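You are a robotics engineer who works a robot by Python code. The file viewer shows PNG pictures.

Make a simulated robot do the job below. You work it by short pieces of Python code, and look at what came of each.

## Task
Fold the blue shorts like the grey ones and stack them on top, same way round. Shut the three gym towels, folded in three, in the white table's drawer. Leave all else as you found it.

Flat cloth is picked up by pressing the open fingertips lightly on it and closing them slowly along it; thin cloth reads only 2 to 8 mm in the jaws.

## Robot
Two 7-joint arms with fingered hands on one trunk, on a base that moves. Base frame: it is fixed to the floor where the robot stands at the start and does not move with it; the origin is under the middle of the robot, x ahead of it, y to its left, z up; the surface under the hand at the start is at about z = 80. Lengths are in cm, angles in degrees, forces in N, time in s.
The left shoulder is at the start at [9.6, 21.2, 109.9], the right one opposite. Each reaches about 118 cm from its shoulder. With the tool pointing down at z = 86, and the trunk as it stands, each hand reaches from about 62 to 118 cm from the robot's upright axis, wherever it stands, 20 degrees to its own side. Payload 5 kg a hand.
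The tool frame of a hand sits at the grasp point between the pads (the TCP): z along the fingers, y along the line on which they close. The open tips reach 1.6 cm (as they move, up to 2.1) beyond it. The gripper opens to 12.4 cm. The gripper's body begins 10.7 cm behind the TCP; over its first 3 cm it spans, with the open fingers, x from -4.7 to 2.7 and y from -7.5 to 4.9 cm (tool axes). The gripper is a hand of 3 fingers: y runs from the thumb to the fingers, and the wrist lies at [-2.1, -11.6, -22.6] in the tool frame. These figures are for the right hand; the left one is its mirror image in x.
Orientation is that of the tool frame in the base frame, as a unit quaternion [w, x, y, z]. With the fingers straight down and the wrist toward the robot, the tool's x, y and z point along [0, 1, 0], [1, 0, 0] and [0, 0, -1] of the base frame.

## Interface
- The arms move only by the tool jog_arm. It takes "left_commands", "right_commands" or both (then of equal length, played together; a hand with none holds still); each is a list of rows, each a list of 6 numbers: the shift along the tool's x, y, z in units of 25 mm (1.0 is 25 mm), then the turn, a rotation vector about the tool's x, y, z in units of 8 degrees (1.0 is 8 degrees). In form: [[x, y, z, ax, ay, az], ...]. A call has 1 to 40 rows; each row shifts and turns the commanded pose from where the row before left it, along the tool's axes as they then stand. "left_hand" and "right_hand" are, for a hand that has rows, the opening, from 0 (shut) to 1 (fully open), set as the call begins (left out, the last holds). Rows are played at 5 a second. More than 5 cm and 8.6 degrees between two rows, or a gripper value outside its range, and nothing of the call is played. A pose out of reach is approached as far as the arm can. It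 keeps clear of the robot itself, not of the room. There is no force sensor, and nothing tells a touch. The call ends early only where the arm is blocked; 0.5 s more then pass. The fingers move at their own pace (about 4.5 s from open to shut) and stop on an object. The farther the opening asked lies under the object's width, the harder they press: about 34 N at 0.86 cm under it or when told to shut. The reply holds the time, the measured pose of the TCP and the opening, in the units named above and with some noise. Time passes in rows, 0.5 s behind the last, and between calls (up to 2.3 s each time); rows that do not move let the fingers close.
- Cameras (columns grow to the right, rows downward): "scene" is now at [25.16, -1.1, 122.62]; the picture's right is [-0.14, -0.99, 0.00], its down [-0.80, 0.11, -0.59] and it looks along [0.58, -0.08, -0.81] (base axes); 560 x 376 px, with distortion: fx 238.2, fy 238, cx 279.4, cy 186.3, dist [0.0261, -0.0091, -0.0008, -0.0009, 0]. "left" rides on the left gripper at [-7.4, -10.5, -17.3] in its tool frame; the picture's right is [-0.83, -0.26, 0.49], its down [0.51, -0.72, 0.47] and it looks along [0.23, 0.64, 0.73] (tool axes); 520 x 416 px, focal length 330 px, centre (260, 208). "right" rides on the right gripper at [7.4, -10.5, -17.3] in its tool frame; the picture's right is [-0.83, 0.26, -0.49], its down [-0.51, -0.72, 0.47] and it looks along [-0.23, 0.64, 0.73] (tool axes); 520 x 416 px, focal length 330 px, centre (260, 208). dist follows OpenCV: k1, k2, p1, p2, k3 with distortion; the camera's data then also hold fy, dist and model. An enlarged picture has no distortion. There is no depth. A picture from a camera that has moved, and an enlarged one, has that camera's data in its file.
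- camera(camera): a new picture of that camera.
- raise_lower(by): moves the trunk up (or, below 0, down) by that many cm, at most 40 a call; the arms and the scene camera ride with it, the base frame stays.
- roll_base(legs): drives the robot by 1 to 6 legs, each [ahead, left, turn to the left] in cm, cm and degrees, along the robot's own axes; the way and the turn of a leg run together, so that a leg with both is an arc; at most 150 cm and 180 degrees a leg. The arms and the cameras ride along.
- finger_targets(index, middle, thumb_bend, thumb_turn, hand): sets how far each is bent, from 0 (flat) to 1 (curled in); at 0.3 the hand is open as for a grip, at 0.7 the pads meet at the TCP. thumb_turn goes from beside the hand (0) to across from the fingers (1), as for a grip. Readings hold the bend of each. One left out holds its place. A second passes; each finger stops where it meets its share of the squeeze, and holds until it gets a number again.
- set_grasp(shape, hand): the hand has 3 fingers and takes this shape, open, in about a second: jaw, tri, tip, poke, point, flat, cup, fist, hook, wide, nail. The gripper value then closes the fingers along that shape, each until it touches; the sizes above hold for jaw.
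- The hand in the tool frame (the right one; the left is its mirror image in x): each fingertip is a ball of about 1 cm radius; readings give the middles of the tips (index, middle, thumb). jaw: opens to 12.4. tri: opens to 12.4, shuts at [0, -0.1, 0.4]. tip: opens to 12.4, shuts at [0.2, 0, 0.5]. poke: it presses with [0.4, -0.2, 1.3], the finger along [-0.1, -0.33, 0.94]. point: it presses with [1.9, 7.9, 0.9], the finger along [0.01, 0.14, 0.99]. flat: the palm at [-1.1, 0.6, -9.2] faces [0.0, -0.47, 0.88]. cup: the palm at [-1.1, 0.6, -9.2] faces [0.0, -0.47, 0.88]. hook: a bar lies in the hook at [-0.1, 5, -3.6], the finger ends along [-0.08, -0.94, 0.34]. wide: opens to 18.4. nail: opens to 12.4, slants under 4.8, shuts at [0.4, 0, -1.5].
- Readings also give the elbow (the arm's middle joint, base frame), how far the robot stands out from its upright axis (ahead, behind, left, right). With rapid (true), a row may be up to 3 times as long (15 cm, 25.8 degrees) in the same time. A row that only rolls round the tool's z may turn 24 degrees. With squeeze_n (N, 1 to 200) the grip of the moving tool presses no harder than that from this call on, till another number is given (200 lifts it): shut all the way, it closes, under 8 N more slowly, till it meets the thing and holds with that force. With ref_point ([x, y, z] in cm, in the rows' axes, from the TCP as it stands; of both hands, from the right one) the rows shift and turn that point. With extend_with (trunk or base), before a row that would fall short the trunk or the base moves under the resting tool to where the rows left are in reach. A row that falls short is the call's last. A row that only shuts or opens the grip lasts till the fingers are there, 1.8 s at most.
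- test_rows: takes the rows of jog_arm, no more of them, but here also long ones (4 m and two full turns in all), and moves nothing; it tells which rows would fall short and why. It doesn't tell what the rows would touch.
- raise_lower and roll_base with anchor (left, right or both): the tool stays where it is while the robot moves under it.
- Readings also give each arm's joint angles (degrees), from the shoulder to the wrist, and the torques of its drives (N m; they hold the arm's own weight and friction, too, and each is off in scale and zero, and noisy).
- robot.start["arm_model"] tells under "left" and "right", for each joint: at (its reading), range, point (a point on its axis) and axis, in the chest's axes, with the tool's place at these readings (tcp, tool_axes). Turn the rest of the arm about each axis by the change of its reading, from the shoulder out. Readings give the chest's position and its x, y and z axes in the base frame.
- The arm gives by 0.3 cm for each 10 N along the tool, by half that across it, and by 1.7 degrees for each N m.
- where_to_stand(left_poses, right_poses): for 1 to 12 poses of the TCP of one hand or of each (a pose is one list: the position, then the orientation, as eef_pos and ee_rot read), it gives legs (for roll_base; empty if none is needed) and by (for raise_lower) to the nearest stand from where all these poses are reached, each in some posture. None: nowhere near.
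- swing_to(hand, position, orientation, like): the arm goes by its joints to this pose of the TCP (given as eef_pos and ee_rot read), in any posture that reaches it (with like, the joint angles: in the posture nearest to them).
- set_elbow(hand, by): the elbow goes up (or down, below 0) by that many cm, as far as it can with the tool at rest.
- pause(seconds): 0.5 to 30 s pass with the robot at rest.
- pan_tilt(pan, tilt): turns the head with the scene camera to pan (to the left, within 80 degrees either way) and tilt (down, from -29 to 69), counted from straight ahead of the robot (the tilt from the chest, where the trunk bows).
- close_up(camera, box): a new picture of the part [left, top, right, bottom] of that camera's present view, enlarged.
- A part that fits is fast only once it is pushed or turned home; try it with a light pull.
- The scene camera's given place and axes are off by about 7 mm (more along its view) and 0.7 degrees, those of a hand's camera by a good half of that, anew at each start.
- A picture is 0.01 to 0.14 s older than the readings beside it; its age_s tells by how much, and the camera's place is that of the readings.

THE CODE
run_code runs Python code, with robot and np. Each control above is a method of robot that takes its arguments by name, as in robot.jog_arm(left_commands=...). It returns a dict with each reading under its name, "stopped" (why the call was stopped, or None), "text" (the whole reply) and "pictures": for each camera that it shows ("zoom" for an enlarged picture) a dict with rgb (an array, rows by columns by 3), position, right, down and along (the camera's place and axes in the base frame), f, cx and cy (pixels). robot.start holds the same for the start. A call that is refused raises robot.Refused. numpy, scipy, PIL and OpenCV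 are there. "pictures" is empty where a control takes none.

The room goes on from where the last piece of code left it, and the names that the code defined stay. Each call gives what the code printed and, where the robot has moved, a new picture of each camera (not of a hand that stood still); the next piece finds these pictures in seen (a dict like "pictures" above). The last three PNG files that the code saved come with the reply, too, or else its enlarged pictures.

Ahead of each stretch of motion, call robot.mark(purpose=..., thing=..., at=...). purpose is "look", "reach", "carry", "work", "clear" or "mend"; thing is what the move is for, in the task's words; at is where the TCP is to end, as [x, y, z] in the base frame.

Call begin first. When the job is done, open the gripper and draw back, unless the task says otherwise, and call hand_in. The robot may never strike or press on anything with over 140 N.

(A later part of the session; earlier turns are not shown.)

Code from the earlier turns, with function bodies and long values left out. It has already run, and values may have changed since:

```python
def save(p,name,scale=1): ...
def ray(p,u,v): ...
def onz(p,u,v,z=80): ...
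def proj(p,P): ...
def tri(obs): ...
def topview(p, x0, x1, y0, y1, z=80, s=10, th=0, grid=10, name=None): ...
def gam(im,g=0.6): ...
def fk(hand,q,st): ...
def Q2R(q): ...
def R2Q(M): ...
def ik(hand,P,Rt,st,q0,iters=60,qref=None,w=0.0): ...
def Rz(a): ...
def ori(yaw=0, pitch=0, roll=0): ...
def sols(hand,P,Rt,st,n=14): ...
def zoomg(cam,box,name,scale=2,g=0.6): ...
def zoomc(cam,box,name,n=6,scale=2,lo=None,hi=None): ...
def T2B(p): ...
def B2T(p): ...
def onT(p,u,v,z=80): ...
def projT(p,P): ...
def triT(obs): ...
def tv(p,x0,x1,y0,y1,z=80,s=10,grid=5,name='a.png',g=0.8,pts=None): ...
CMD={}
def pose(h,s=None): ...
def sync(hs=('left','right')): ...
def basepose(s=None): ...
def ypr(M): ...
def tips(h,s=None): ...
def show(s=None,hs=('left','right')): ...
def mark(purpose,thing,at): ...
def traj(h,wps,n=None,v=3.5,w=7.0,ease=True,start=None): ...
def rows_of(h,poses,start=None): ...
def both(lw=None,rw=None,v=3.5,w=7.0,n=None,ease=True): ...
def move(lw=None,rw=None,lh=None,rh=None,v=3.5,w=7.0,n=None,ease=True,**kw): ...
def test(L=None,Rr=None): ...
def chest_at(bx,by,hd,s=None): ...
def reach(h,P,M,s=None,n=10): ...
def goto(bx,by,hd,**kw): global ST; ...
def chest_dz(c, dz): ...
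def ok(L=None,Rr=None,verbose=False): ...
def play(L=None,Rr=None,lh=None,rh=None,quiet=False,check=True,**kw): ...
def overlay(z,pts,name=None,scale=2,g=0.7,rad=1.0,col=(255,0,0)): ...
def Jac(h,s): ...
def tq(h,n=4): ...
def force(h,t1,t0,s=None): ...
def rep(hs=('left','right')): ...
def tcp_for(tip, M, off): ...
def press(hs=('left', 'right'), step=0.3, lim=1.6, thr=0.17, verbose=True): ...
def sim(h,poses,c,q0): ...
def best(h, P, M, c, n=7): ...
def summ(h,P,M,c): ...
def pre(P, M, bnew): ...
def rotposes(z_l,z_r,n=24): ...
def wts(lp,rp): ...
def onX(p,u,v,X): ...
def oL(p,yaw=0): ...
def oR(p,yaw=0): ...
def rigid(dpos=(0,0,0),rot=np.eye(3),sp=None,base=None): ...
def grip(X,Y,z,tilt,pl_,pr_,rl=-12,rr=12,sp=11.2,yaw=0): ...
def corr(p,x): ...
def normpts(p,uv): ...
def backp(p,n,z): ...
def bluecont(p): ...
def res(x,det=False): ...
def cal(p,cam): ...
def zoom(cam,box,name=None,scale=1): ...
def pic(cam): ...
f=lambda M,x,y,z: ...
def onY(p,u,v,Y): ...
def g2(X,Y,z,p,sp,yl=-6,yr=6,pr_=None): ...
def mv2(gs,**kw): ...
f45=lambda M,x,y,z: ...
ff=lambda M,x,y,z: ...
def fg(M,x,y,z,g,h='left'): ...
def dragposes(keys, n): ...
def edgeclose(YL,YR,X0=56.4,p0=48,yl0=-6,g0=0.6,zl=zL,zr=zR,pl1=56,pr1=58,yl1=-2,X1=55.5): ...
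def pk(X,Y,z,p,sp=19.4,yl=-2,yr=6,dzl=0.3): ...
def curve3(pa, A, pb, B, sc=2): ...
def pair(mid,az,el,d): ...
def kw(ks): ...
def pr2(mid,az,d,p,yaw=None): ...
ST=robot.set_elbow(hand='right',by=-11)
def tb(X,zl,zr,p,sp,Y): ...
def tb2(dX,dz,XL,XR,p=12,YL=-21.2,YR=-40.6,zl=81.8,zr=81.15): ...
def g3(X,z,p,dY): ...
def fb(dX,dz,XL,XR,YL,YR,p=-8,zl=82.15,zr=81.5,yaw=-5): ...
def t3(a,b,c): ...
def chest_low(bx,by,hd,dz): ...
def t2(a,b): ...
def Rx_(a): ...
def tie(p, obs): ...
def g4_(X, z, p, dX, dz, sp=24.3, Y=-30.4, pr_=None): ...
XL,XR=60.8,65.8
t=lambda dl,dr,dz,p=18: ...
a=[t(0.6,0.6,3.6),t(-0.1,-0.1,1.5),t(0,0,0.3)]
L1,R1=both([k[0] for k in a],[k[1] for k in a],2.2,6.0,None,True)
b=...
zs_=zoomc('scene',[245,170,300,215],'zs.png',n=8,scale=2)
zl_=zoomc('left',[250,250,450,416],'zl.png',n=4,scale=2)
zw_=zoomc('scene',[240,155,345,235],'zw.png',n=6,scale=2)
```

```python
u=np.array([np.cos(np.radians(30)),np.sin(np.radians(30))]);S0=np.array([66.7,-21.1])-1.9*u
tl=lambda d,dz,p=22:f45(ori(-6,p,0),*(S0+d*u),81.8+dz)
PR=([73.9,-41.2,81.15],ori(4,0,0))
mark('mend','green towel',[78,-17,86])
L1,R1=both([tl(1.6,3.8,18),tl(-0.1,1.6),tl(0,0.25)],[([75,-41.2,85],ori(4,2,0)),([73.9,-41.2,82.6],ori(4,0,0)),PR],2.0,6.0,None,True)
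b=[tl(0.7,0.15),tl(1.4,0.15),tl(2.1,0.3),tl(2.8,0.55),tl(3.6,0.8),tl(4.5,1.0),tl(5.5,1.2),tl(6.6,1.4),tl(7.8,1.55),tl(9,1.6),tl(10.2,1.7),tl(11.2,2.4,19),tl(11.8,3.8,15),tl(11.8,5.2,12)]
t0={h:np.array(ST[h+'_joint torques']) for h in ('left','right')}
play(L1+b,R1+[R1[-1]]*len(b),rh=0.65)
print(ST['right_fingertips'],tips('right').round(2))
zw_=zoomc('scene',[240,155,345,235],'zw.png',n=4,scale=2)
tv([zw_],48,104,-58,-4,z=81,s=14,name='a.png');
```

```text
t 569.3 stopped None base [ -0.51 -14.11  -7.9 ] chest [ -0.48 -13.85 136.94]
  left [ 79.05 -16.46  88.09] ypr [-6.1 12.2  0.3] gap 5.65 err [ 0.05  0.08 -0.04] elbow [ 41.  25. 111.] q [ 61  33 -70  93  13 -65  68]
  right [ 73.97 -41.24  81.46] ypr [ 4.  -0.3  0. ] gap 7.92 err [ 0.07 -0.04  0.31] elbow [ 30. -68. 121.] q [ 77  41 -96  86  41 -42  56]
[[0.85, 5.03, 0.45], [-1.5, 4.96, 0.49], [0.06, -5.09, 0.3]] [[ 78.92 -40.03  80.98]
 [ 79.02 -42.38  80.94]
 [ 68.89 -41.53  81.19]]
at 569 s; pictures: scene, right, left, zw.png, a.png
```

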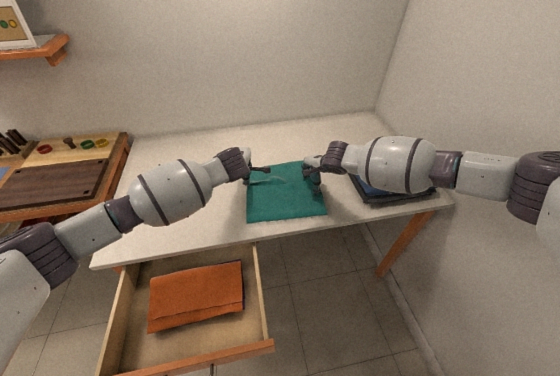

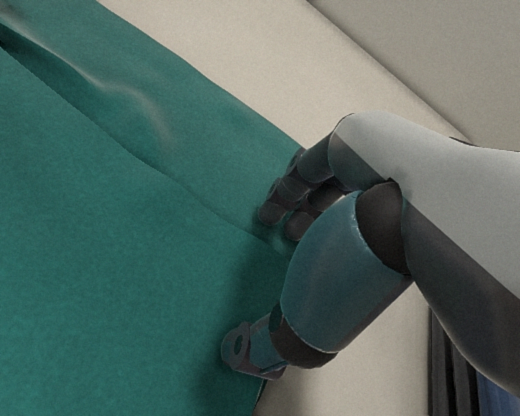

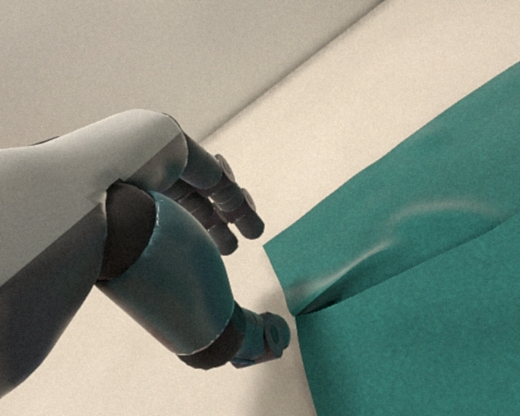

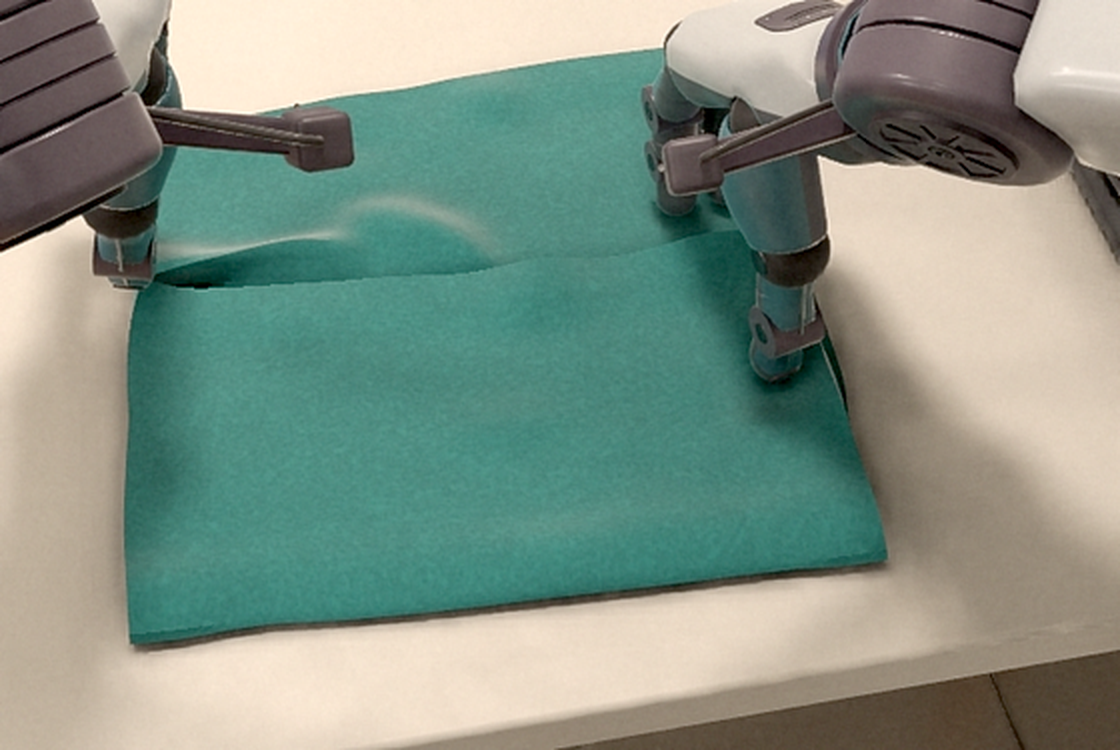

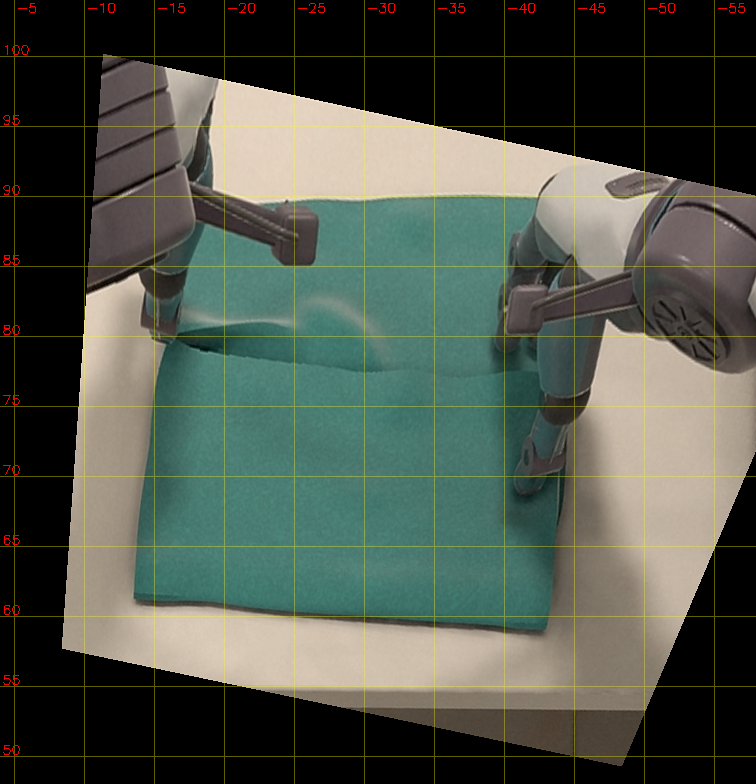

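```python
def keyp(h,P,M):
    s=1 if h=='right' else -1
    pts=[[0,4,0],[0,-4,0],[0,4,-6],[0,-5,-7],[-1*s,1,-11],[-1.5*s,-5,-16],[-2.1*s,-11.6,-22.6],[7.4*s,-10.5,-17.3]]
    return np.array(P)+np.array(pts)@M.T
def gapLR(L,Rr): return min(np.linalg.norm(keyp('left',*a)[:,None]-keyp('right',*b)[None],axis=2).min() for a,b in zip(L,Rr))
MA=ori(30,14,0);MP=ori(-25,28,0)
anc=lambda dz:fg(MA,83.6,-30,81.0+dz,0.45,'right')
pul=lambda X,Y,dz:fg(MP,X,Y,81.8+dz,0.45,'left')
Lw=[([68,-18.5,88],ori(-17,22,0)),pul(64.4,-28.2,2.2),pul(64.3,-28.4,0.3)]
Rw=[([74.5,-41,84.5],ori(6,3,0)),([79.5,-34,85],ori(24,11,0)),anc(0.3)]
L,Rr=both(Lw,Rw,2.4,6.0,None,True);print(len(L),gapLR(L,Rr),ok(L,Rr))
L2=traj('left',[pul(59.6,-29.6,0)],start=L[-1],v=1)
o=sim('left',L+L2,ST,[61,33,-70,93,13,-65,68]);print(o[len(L)-1][0].round(),o[-1][0].round(),o[-1][2].round())
o=sim('right',Rr,ST,[77,41,-96,86,41,-42,56]);print(o[-1][0].round(),o[-1][2].round())
print(keyp('left',*L[-1]).round());print(keyp('right',*Rr[-1]).round())
```

```text
13 8.911561269302226 True
[ 45.  32. -77. 106. -22. -55.  79.] [ 43.  32. -79. 109. -26. -59.  79.] [[  3.  -1. 137.]
 [  4.   7. 137.]
 [ 12.  13. 126.]
 [ 30.  26. 101.]
 [ 34.  12.  97.]
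 [ 38. -18.  95.]
 [ 43. -20.  93.]]
[  80.   33. -103.   74.   49.  -13.   34.] [[ -0. -27. 137.]
 [ -1. -35. 137.]
 [  9. -44. 132.]
 [ 34. -63. 121.]
 [ 46. -58. 114.]
 [ 67. -42. 100.]
 [ 70. -40.  96.]]
[[ 64. -29.  83.]
 [ 58. -26.  79.]
 [ 62. -28.  88.]
 [ 54. -24.  85.]
 [ 57. -25.  91.]
 [ 51. -21.  93.]
 [ 43. -17.  95.]
 [ 42. -27.  91.]]
[[ 84. -30.  82.]
 [ 77. -34.  80.]
 [ 82. -30.  88.]
 [ 74. -35.  86.]
 [ 79. -33.  92.]
 [ 73. -37.  95.]
 [ 67. -42. 100.]
 [ 64. -32.  95.]]
at 569 s; pictures: scene
```

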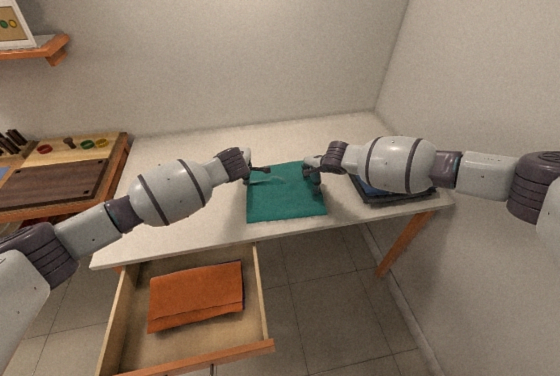

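```python
th3=[0,-2.93,0.35];f3=lambda M,x,y,z:(tcp_for([x,y,z],M,th3),M)
MA=ori(22,13,0);MP=ori(-20,22,0)
anc=lambda dz:f3(MA,84.3,-30.3,81.0+dz)
pul=lambda X,Y,dz:f3(MP,X,Y,81.8+dz)
Lw=[([72,-19,88],ori(-13,18,0)),pul(64.5,-27.8,2.4),pul(64.3,-28.4,0.2)]
Rw=[([74.3,-41,84],ori(5,2,0)),([81.5,-35.5,85.3],ori(16,9,0)),anc(2.0),anc(0.2)]
L,Rr=both(Lw,Rw,2.4,6.0,None,True);print(len(L),gapLR(L,Rr),ok(L,Rr))
print(keyp('left',*L[-1]).round());print(keyp('right',*Rr[-1]).round())
if gapLR(L,Rr)>8:
    mark('mend','green towel',[64.3,-28.4,82])
    play(L,Rr,lh=0.3,rh=0.3)
    t0={h:np.array(ST[h+'_joint torques']) for h in ('left','right')}
    press(step=0.25,lim=1.0)
    print(tips('left').round(2),tips('right').round(2))
```

```text
11 6.335346145556565 True
[[ 70. -31.  85.]
 [ 63. -28.  82.]
 [ 68. -30.  90.]
 [ 60. -27.  88.]
 [ 64. -27.  94.]
 [ 57. -24.  96.]
 [ 49. -21. 100.]
 [ 49. -31.  96.]]
[[ 90. -28.  83.]
 [ 83. -31.  81.]
 [ 89. -28.  89.]
 [ 81. -32.  88.]
 [ 86. -31.  93.]
 [ 80. -34.  97.]
 [ 72. -37. 102.]
 [ 71. -28.  97.]]
at 569 s; pictures: scene
```

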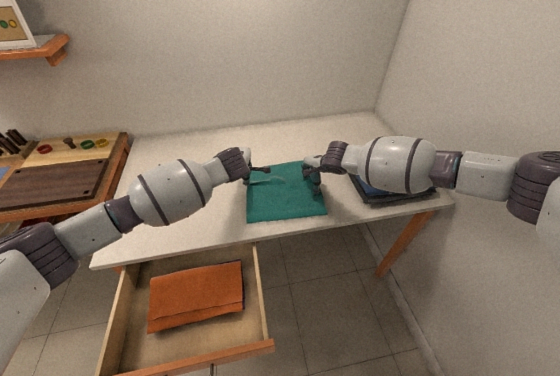

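```python
MA=ori(44,12,0);MP=ori(-24,32,0)
Lw=[([71.5,-18.5,88],ori(-14,22,0)),pul(64.5,-27.6,2.4),pul(64.3,-28.4,0.2)]
Rw=[([74.5,-41.2,84],ori(8,2,0)),([82,-36,85.3],ori(30,9,0)),anc(2.0),anc(0.2)]
L,Rr=both(Lw,Rw,2.4,6.0,None,True);print(len(L),[round(gapLR([a],[b]),1) for a,b in zip(L,Rr)],ok(L,Rr))
o=sim('right',Rr,ST,[77,41,-96,86,41,-42,56]);print(o[-1][0].round(),o[-1][2][3].round(),min(abs(a[0][5]) for a in o))
print(keyp('left',*L[-1]).round());print(keyp('right',*Rr[-1]).round())
```

```text
11 [np.float64(13.0), np.float64(13.5), np.float64(15.5), np.float64(17.5), np.float64(18.3), np.float64(15.4), np.float64(11.5), np.float64(8.7), np.float64(8.1), np.float64(8.2), np.float64(8.1)] True
[ 76.  23. -90.  54. 110. -26. -43.] [ 38. -56. 118.] 17.39806452832207
[[ 69. -31.  86.]
 [ 63. -28.  82.]
 [ 67. -29.  91.]
 [ 59. -26.  87.]
 [ 62. -26.  94.]
 [ 55. -23.  95.]
 [ 47. -19.  97.]
 [ 47. -29.  93.]]
[[ 89. -26.  83.]
 [ 83. -31.  81.]
 [ 88. -27.  89.]
 [ 82. -33.  88.]
 [ 86. -30.  93.]
 [ 81. -35.  97.]
 [ 76. -41. 102.]
 [ 71. -33.  97.]]
at 569 s; pictures: scene
```

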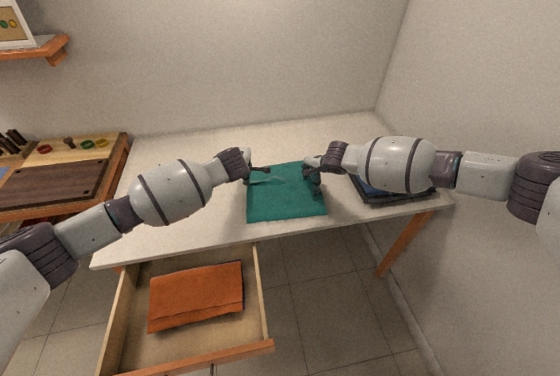

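```python
MA=ori(34,4,0)
Rw=[([74.5,-41.2,84],ori(7,0,0)),([82,-36,85],ori(24,3,0)),anc(2.0),anc(0.2)]
L,Rr=both(Lw,Rw,2.4,6.0,None,True);print(len(L),gapLR(L,Rr))
o=sim('right',Rr,ST,[77,41,-96,86,41,-42,56]);print(o[-1][0].round())
if gapLR(L,Rr)>8:
    mark('mend','green towel',[64.3,-28.4,82])
    play(L,Rr,lh=0.3,rh=0.3)
    t0={h:np.array(ST[h+'_joint torques']) for h in ('left','right')}
    press(step=0.25,lim=1.0)
    print(tips('left').round(2),tips('right').round(2))
```

```text
11 8.830115027177198
[ 80.  20. -97.  54.  90. -27. -11.]
t 572.6 stopped None base [ -0.51 -14.11  -7.9 ] chest [ -0.41 -13.85 136.9 ]
  left [ 66.53 -29.3   83.83] ypr [-23.9  32.   -0. ] gap 3.89 err [ 0.13  0.03 -0.02] elbow [ 35.  23. 103.] q [ 49  30 -76 102 -23 -53  80]
  right [ 86.72 -28.76  81.71] ypr [33.8  3.7 -0.1] gap 3.71 err [ 0.01 -0.09 -0.04] elbow [ 39. -54. 120.] q [ 80  20 -95  54  88 -29 -10]
left cmd z 83.6 lag 0.13 F [ 2.5 -1.4  2. ]
right cmd z 81.5 lag 0.04 F [-3.8 -0.1  5.6]
left cmd z 83.35 lag 0.34 F [ 1.4 -0.7  6.4]
right cmd z 81.25 lag 0.21 F [-3.1 -1.6  7.6]
[[ 68.45 -31.09  84.68]
 [ 69.44 -28.86  84.69]
 [ 64.41 -28.42  81.95]] [[ 88.5  -26.59  81.19]
 [ 89.83 -28.54  81.14]
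 [ 84.24 -30.35  80.98]]
at 574 s; pictures: scene, right, left
```

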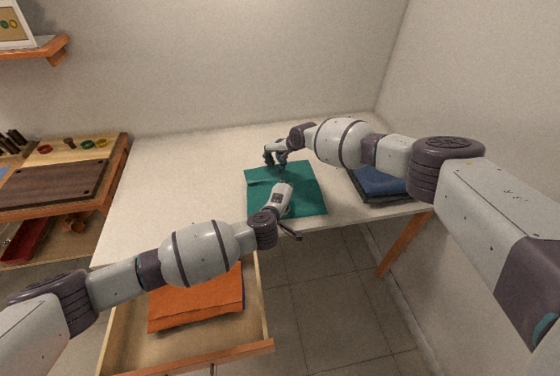

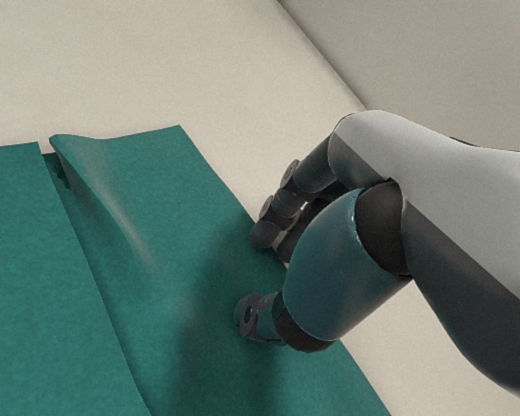

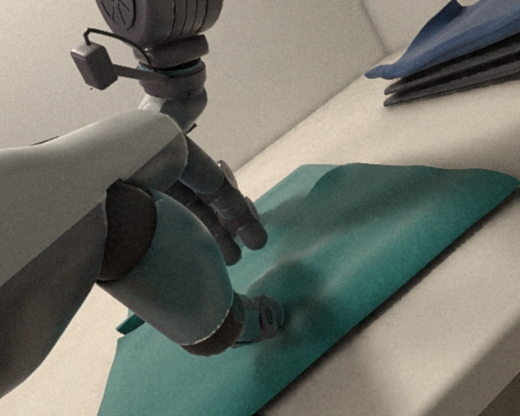

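```python
zw_=zoomc('scene',[235,150,345,232],'zw.png',n=4,scale=2)
tv([zw_],48,104,-58,-4,z=81,s=14,name='a.png');
zl_=zoomc('left',[240,130,520,354],'zl.png',n=4,scale=2)
```

```text
at 574 s; pictures: zw.png, a.png, zl.png
```

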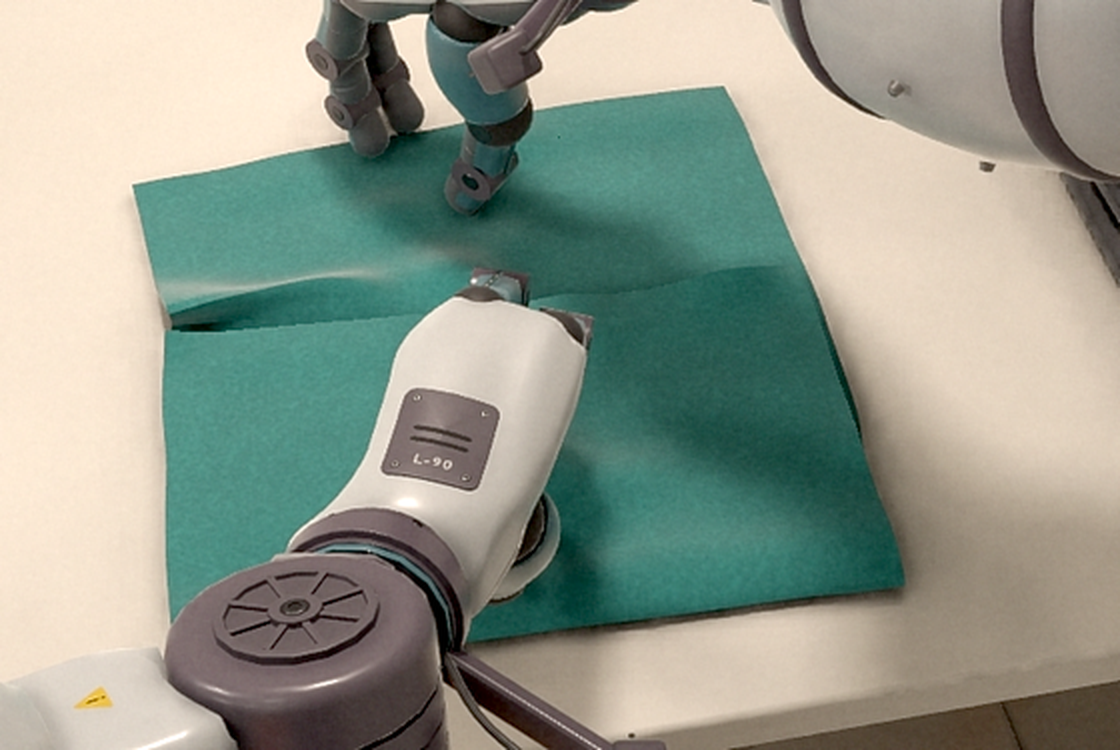

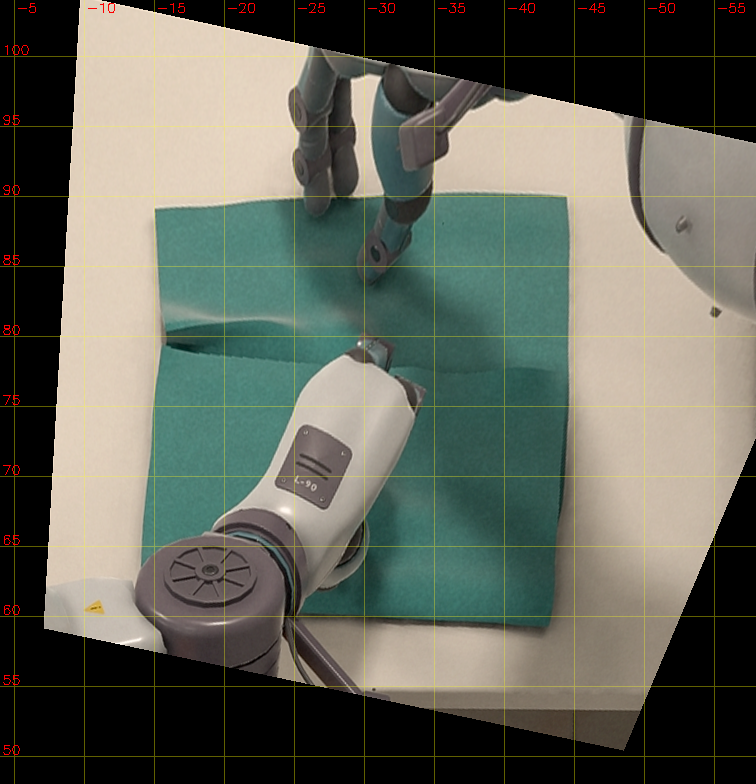

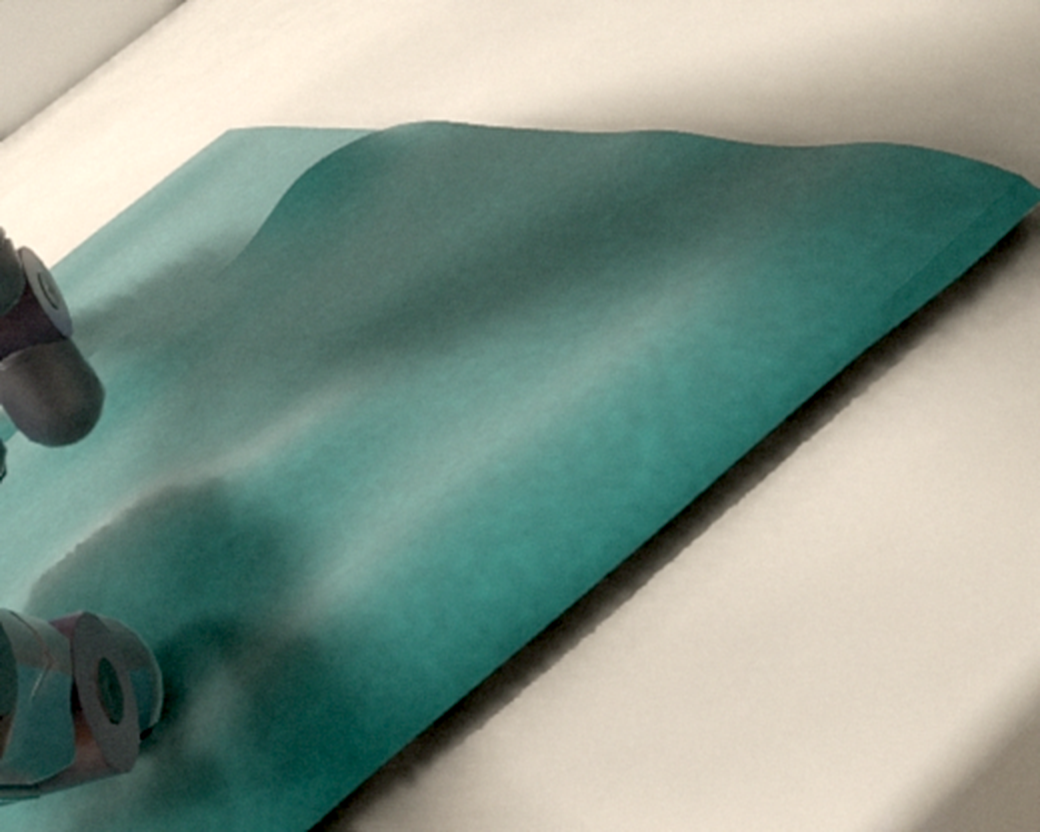

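```python
PL,ML=CMD['left'];PRr,MR_=CMD['right']
L=[(PL+[0,0,0.12],ML)]+[(PL+[-3*s,-0.7*s,0.12],ML) for s in np.linspace(0.12,1,7)]
Rr=[(PRr+[0,0,-0.25],MR_)]*len(L)
mark('mend','green towel',L[-1][0])
play(L,Rr)
for h in ('left','right'): print(force(h,ST[h+'_joint torques'],t0[h]).round(1))
zw_=zoomc('scene',[235,150,355,240],'zw.png',n=4,scale=2)
tv([zw_],48,104,-58,-4,z=81,s=14,name='a.png');
```

```text
t 576.0 stopped None base [ -0.5  -14.11  -7.9 ] chest [ -0.58 -13.84 136.93]
  left [ 63.64 -29.93  83.77] ypr [-23.9  32.3   0.2] gap 3.76 err [0.24 0.1  0.3 ] elbow [ 34.  23. 102.] q [ 47  29 -77 104 -25 -56  80]
  right [ 86.69 -28.8   81.47] ypr [33.8  3.2 -0.1] gap 3.8 err [-0.01 -0.12  0.47] elbow [ 39. -54. 120.] q [ 80  20 -96  53  89 -29 -11]
[10.  -3.5  4.1]
[-3.4 -1.3 13. ]
at 576 s; pictures: scene, left, zw.png, a.png
```

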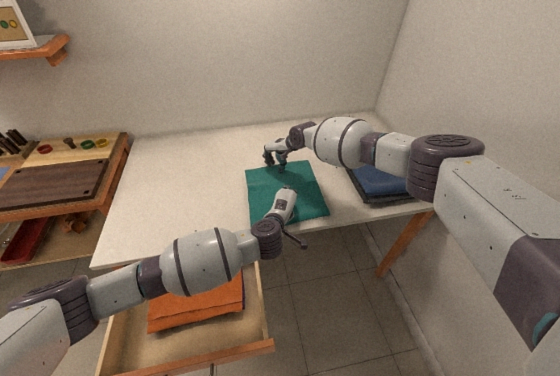

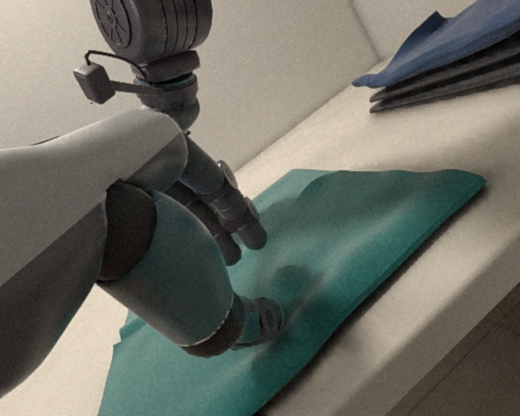

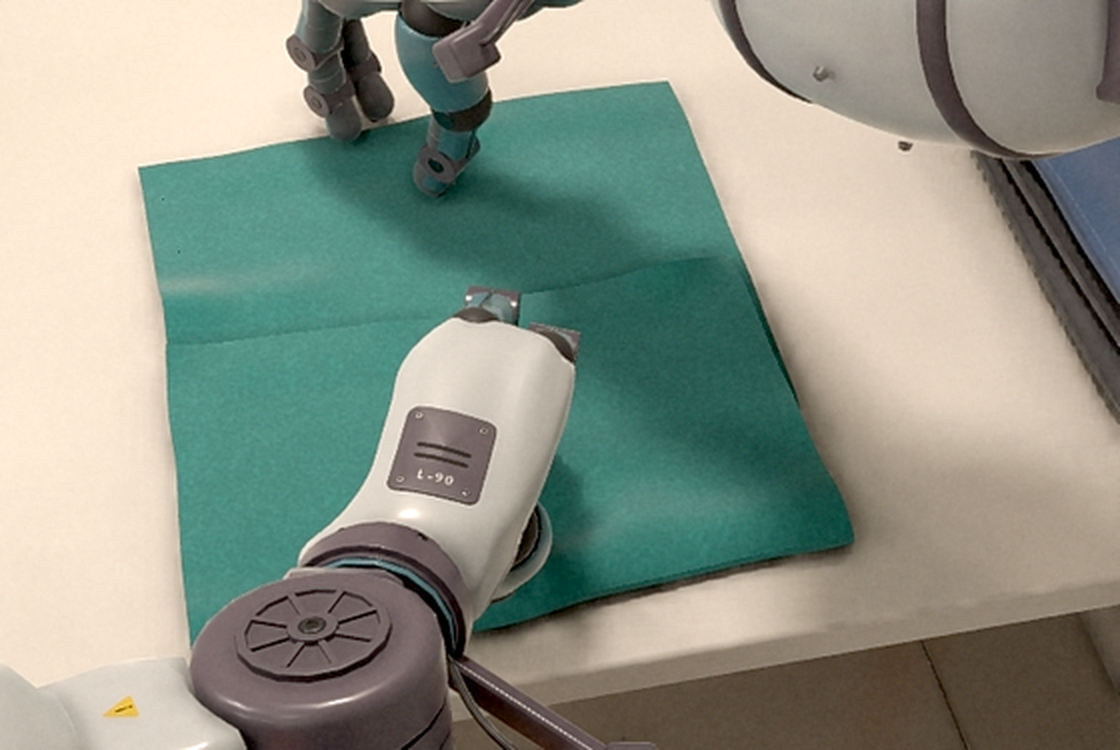

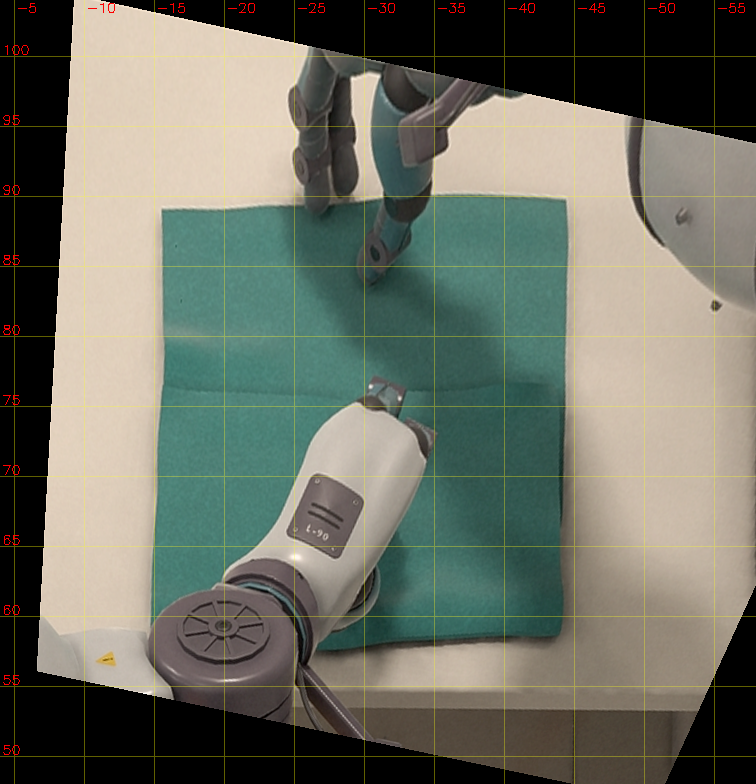

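```python
PL,ML=CMD['left']
L=[(PL+[-2.6*s,-0.1*s,0.1],ML) for s in np.linspace(0.12,1,7)]
mark('mend','green towel',L[-1][0])
play(L,None)
for h in ('left','right'): print(force(h,ST[h+'_joint torques'],t0[h]).round(1))
zw_=zoomc('scene',[235,150,355,240],'zw.png',n=4,scale=2)
tv([zw_],48,104,-58,-4,z=81,s=14,name='a.png');
```

```text
t 577.9 stopped None base [ -0.51 -14.11  -7.9 ] chest [ -0.58 -13.84 136.93]
  left [ 61.13 -30.02  83.87] ypr [-23.9  32.3   0.2] gap 3.75 err [0.33 0.12 0.3 ] elbow [ 32.  24. 101.] q [ 45  30 -77 107 -26 -58  80]
[12.1 -3.5  3.7]
[-6.3 -0.9 12. ]
at 578 s; pictures: scene, left, zw.png, a.png
```

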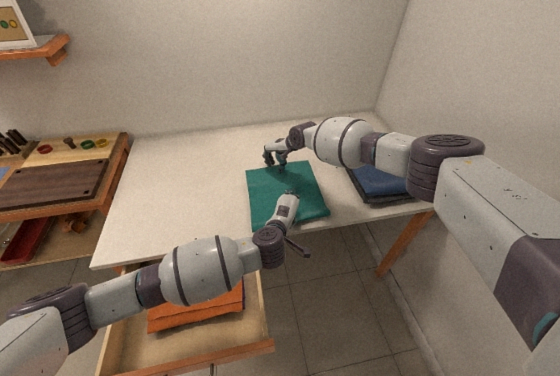

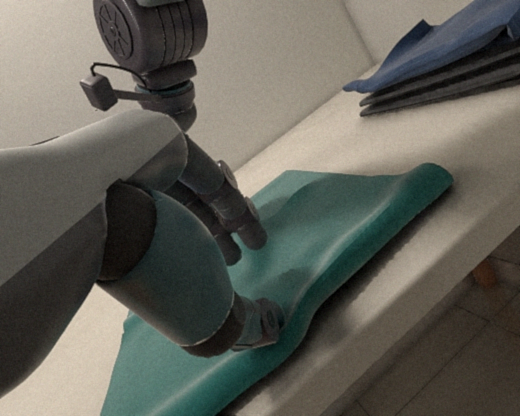

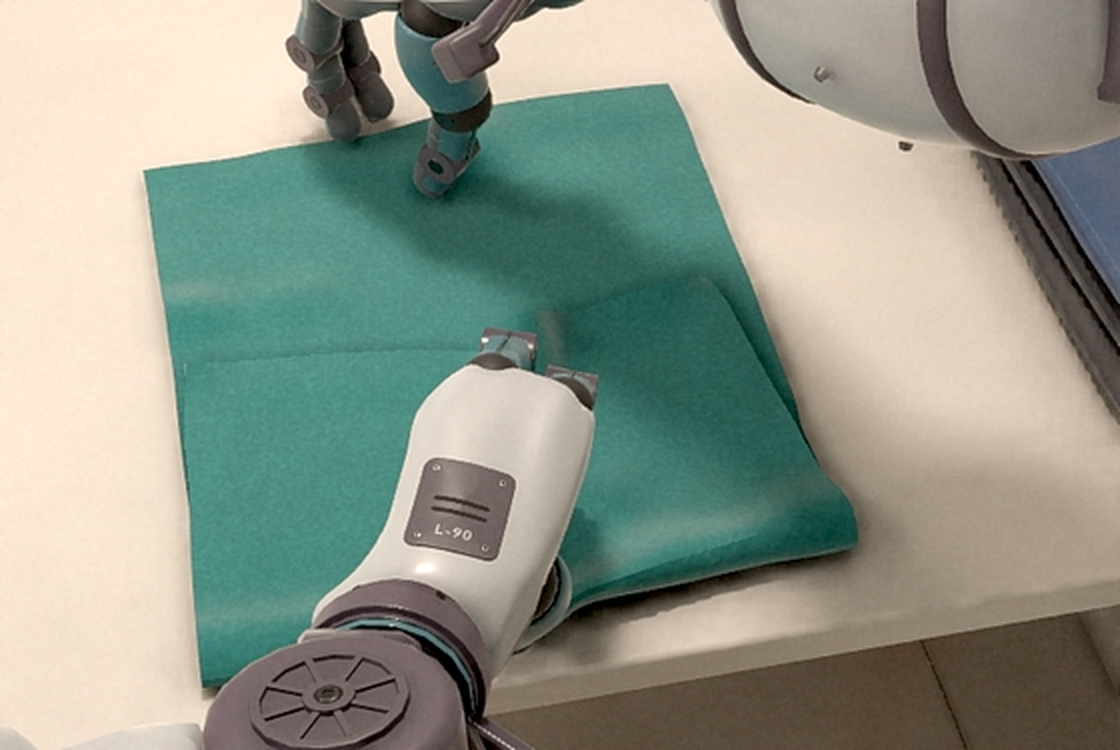

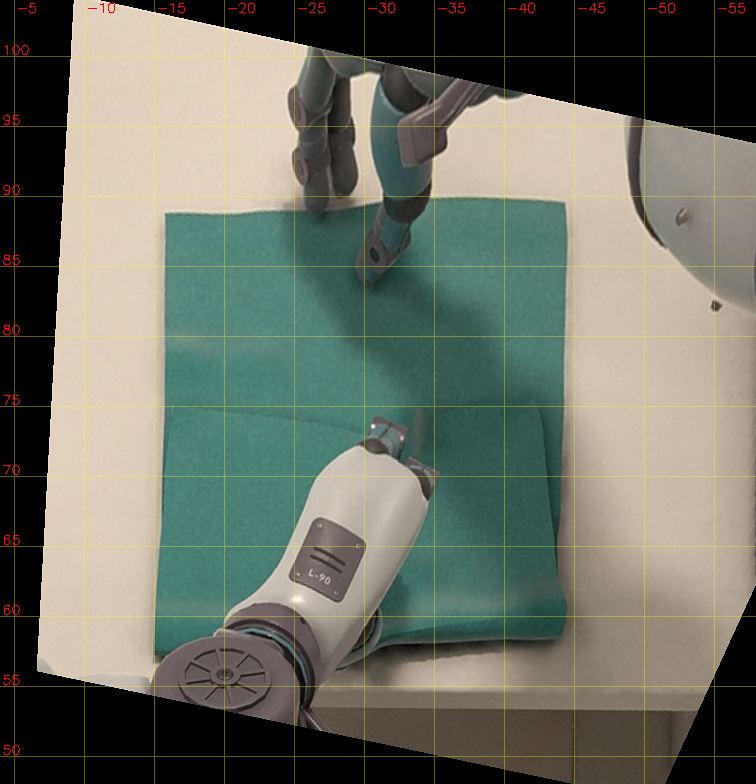

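```python
PL,ML=CMD['left'];PRr,MR_=CMD['right']
Lw=[(PL+[0,0,2.2],ML),([68,-22,89],ori(-14,20,0)),([83,-18.7,86.5],ori(-5,4,0))]
Rw=[(PRr+[0,0,2.4],MR_),([86.2,-37,86],ori(16,3,0)),([85.8,-41.5,85.5],ori(5,2,0))]
L,Rr=both(Lw,Rw,2.6,6.0,None,True);print(len(L),[round(float(gapLR([a],[b])),1) for a,b in zip(L,Rr)])
if gapLR(L,Rr)>6.9:
    mark('reach','green towel',[85.5,-30,85.5])
    play(L,Rr,lh=0.29,rh=0.29)
    zw_=zoomc('scene',[235,150,355,240],'zw.png',n=4,scale=2)
    tv([zw_],48,104,-58,-4,z=81,s=14,name='a.png');
```

```text
13 [13.5, 13.3, 12.2, 10.6, 9.8, 10.5, 11.8, 13.7, 15.2, 13.8, 11.8, 10.9, 10.6]
t 581.7 stopped None base [ -0.51 -14.11  -7.9 ] chest [ -0.44 -13.84 136.99]
  left [ 82.99 -18.63  86.38] ypr [-5.1  4.2  0.3] gap 3.6 err [-0.01  0.07 -0.12] elbow [ 43.  19. 111.] q [ 63  26 -67  80  22 -65  59]
  right [ 85.85 -41.5   85.37] ypr [4.8 2.  0.2] gap 3.52 err [ 0.05  0.   -0.13] elbow [ 37. -62. 124.] q [  85   30 -101   66   58  -34   43]
at 582 s; pictures: scene, right, left, zw.png, a.png
```

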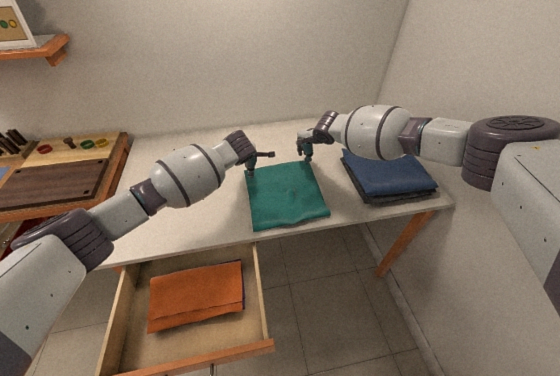

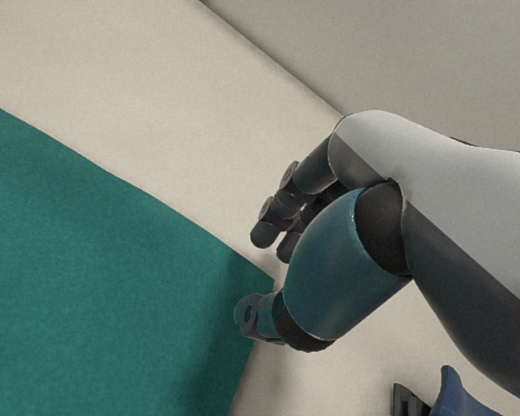

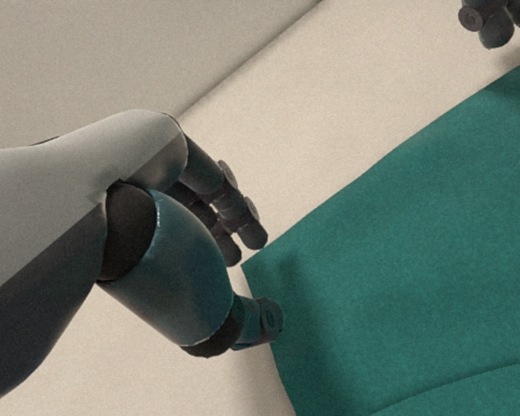

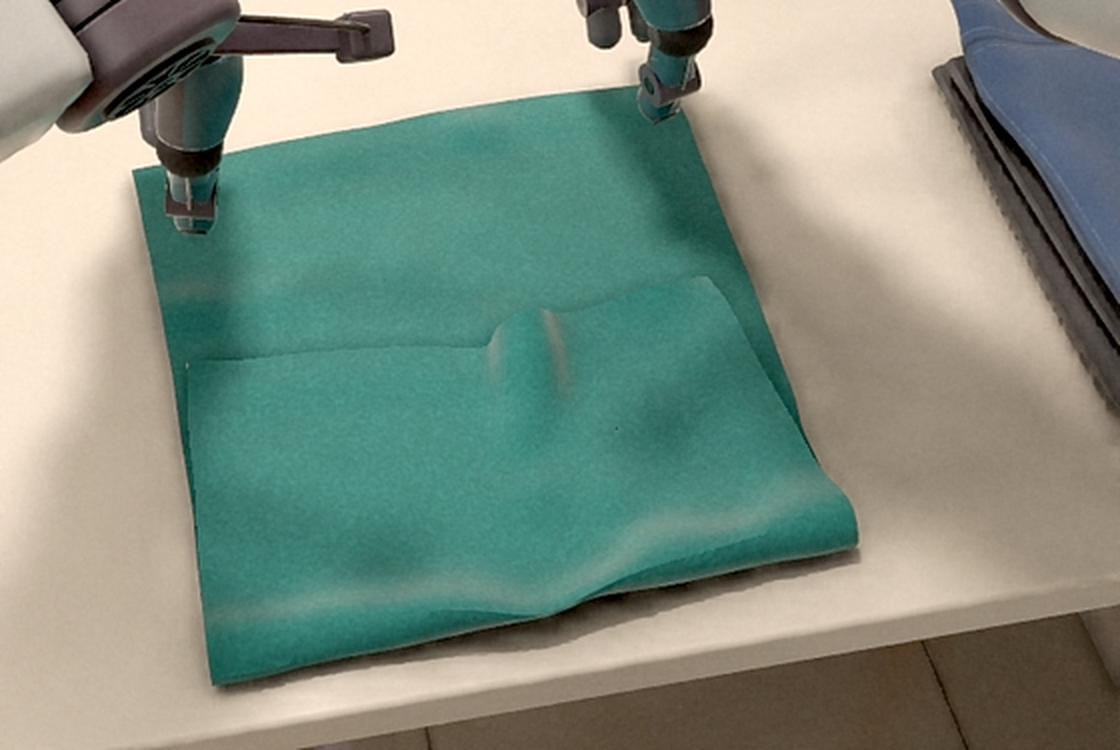

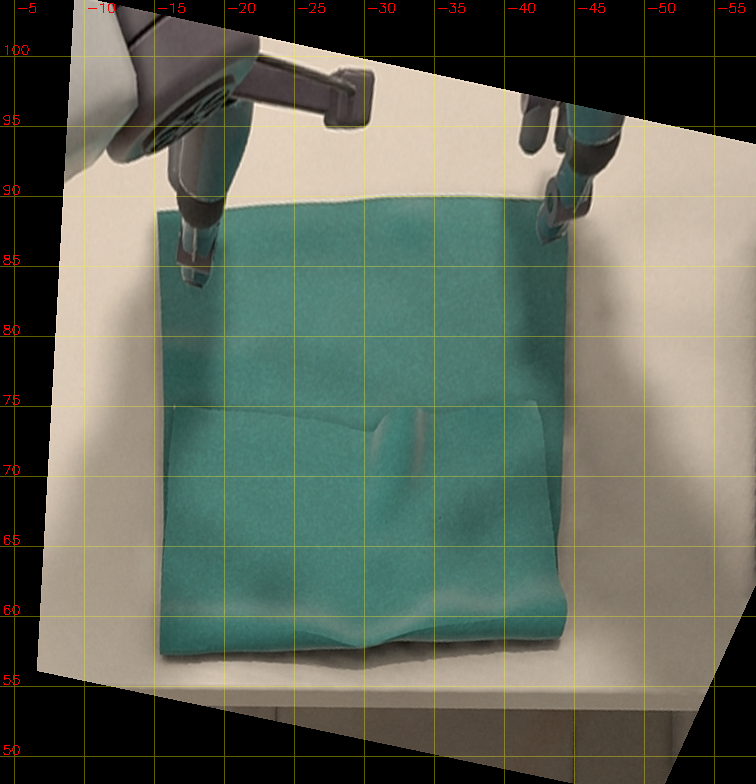

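```python
sp_=lambda X,yl,yr,dz:(f3(ori(-7,11,0),X,yl,81.85+dz),f3(ori(7,11,0),X,yr,81.2+dz))
a=[sp_(73.6,-19.4,-39.9,2.8),sp_(72.6,-19.5,-39.7,1.0),sp_(72.5,-19.5,-39.7,-0.27)]
L1,R1=both([k[0] for k in a],[k[1] for k in a],2.0,6.0,None,True)
b=[sp_(72.5-1.2*s,-19.5+1.2*s,-39.7-2.1*s,-0.27) for s in (0,0.15,0.35,0.55,0.75,0.9,1,1)]
c=[sp_(71.3,-18.3,-41.8,0.8),sp_(71.6,-18.3,-41.8,2.2)]
L2,R2=both([([79,-18.4,86.3],ori(-6,6,0)),([85.0,-18.6,84.5],ori(-5,1.8,0))],[([79.5,-41.7,85.8],ori(6,6,0)),([85.7,-41.5,84],ori(5,1.8,0))],2.4,6.0,None,True) if False else (traj('left',[([79,-18.4,86.3],ori(-6,6,0)),([85.0,-18.6,84.5],ori(-5,1.8,0))],n=6,start=c[-1][0]),traj('right',[([79.5,-41.7,85.8],ori(6,6,0)),([85.7,-41.5,84],ori(5,1.8,0))],n=6,start=c[-1][1]))
mark('mend','green towel',[74,-30,82])
play(L1+[k[0] for k in b+c]+L2,R1+[k[1] for k in b+c]+R2)
zw_=zoomc('scene',[235,150,355,240],'zw.png',n=4,scale=2)
tv([zw_],48,104,-58,-4,z=81,s=14,name='a.png');
```

```text
t 587.1 stopped None base [ -0.51 -14.11  -7.9 ] chest [ -0.4  -13.88 136.89]
  left [ 84.99 -18.51  84.38] ypr [-4.9  2.1  0.4] gap 3.69 err [-0.01  0.09 -0.12] elbow [ 44.  18. 111.] q [ 65  24 -68  74  25 -62  57]
  right [ 85.7  -41.5   83.95] ypr [5.2 1.7 0.2] gap 3.53 err [-0.    0.   -0.05] elbow [ 37. -61. 124.] q [  85   30 -102   65   58  -33   43]
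at 587 s; pictures: scene, right, left, zw.png, a.png
```

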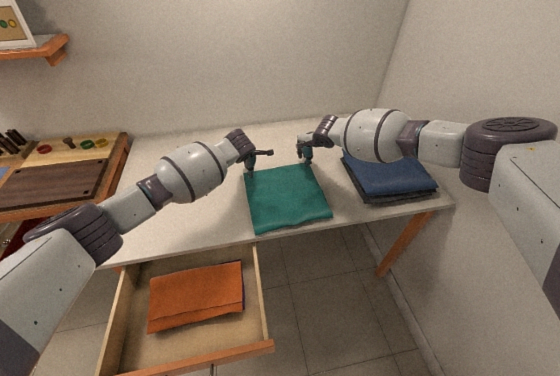

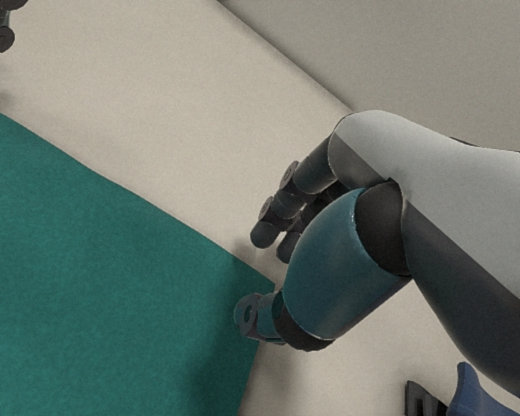

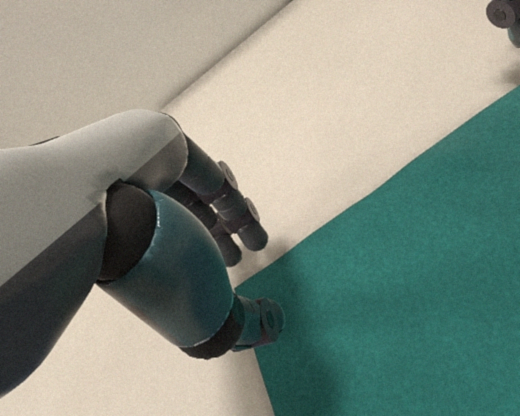

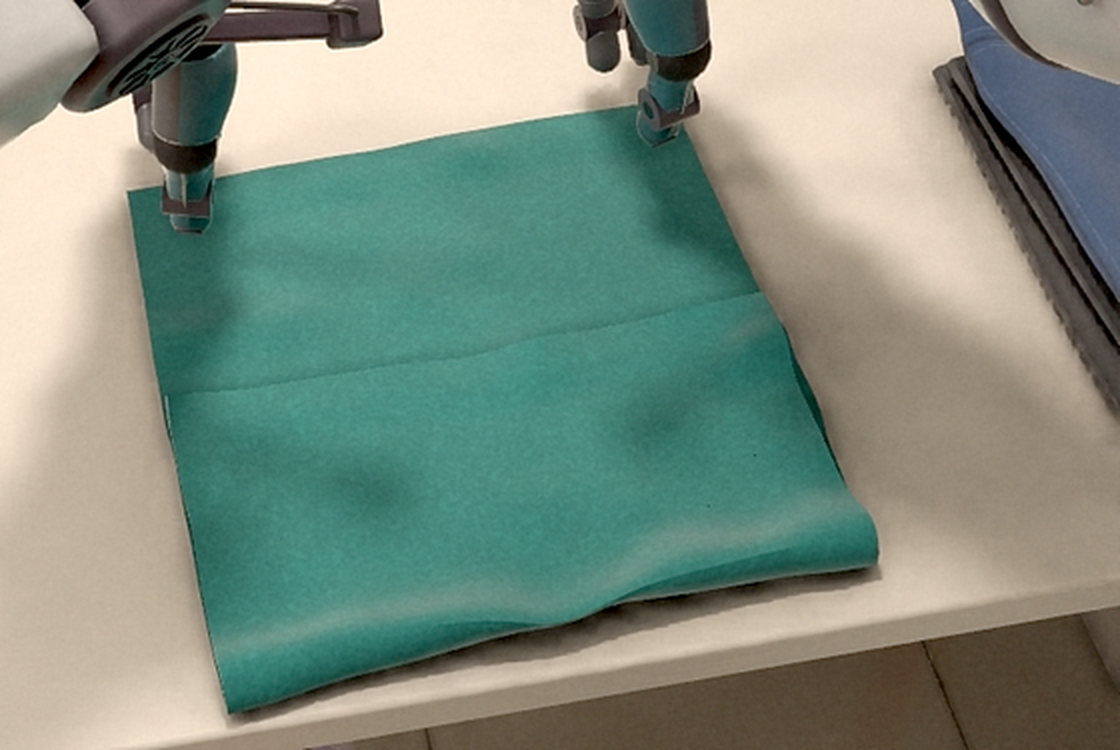

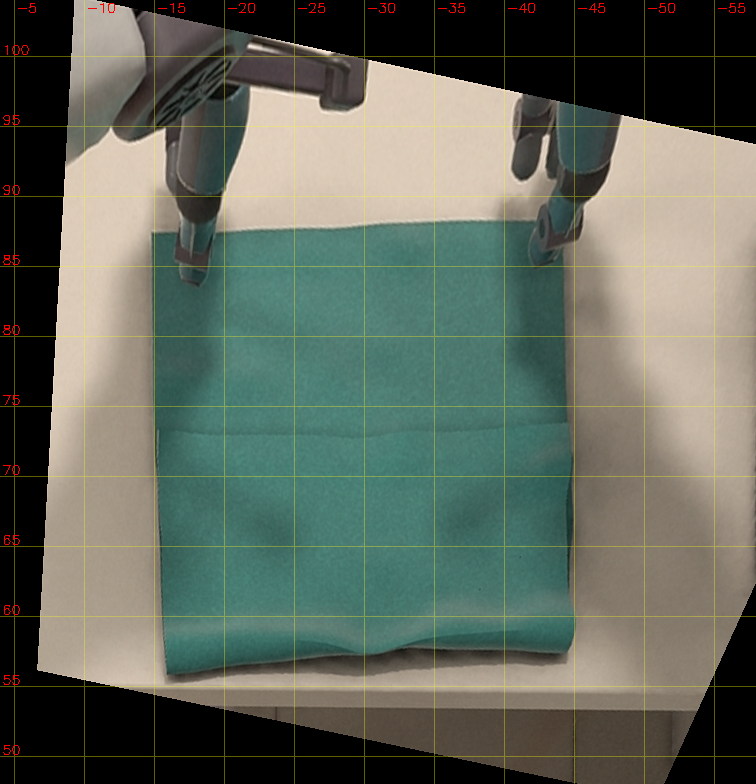

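```python
pl=pic('left');pr=pic('right')
print([onT(pl,u,v,80.7).round(1) for u,v in ((234,289),(300,247),(400,177),(500,100),(258,360),(272,412))])
print([onT(pr,u,v,80.3).round(1) for u,v in ((276,284),(200,235),(100,175),(2,114),(257,350),(240,412))])
print([onT(zw_,u/2,v/2,80.5).round(1) for u,v in ((127,191),(220,176),(630,106),(700,150),(163,394),(760,293))])
print(tips('left').round(1),tips('right').round(1))
```

```text
[array([ 87.6, -15.1,  80.7]), array([ 87.5, -21.3,  80.7]), array([ 87.8, -30. ,  80.7]), array([ 88.5, -38.2,  80.7]), array([ 81.8, -15.2,  80.7]), array([ 78.7, -15.1,  80.7])]
[array([ 88.5, -44. ,  80.3]), array([ 88.4, -36.8,  80.3]), array([ 88. , -28.5,  80.3]), array([ 87.7, -21.2,  80.3]), array([ 83. , -44.3,  80.3]), array([ 79.2, -44.5,  80.3])]
[array([ 87.8, -14.9,  80.5]), array([ 87.9, -19.7,  80.5]), array([ 88.6, -42.1,  80.5]), array([ 84.5, -44.8,  80.5]), array([ 73.8, -15.2,  80.5]), array([ 74.1, -44.7,  80.5])]
[[ 87.6 -19.5  84. ]
 [ 87.8 -17.1  84.1]
 [ 82.1 -18.3  83.9]] [[ 88.4 -40.5  83.6]
 [ 88.6 -42.8  83.5]
 [ 82.9 -41.8  83.5]]
at 587 s; pictures: none, as the robot has not moved
```

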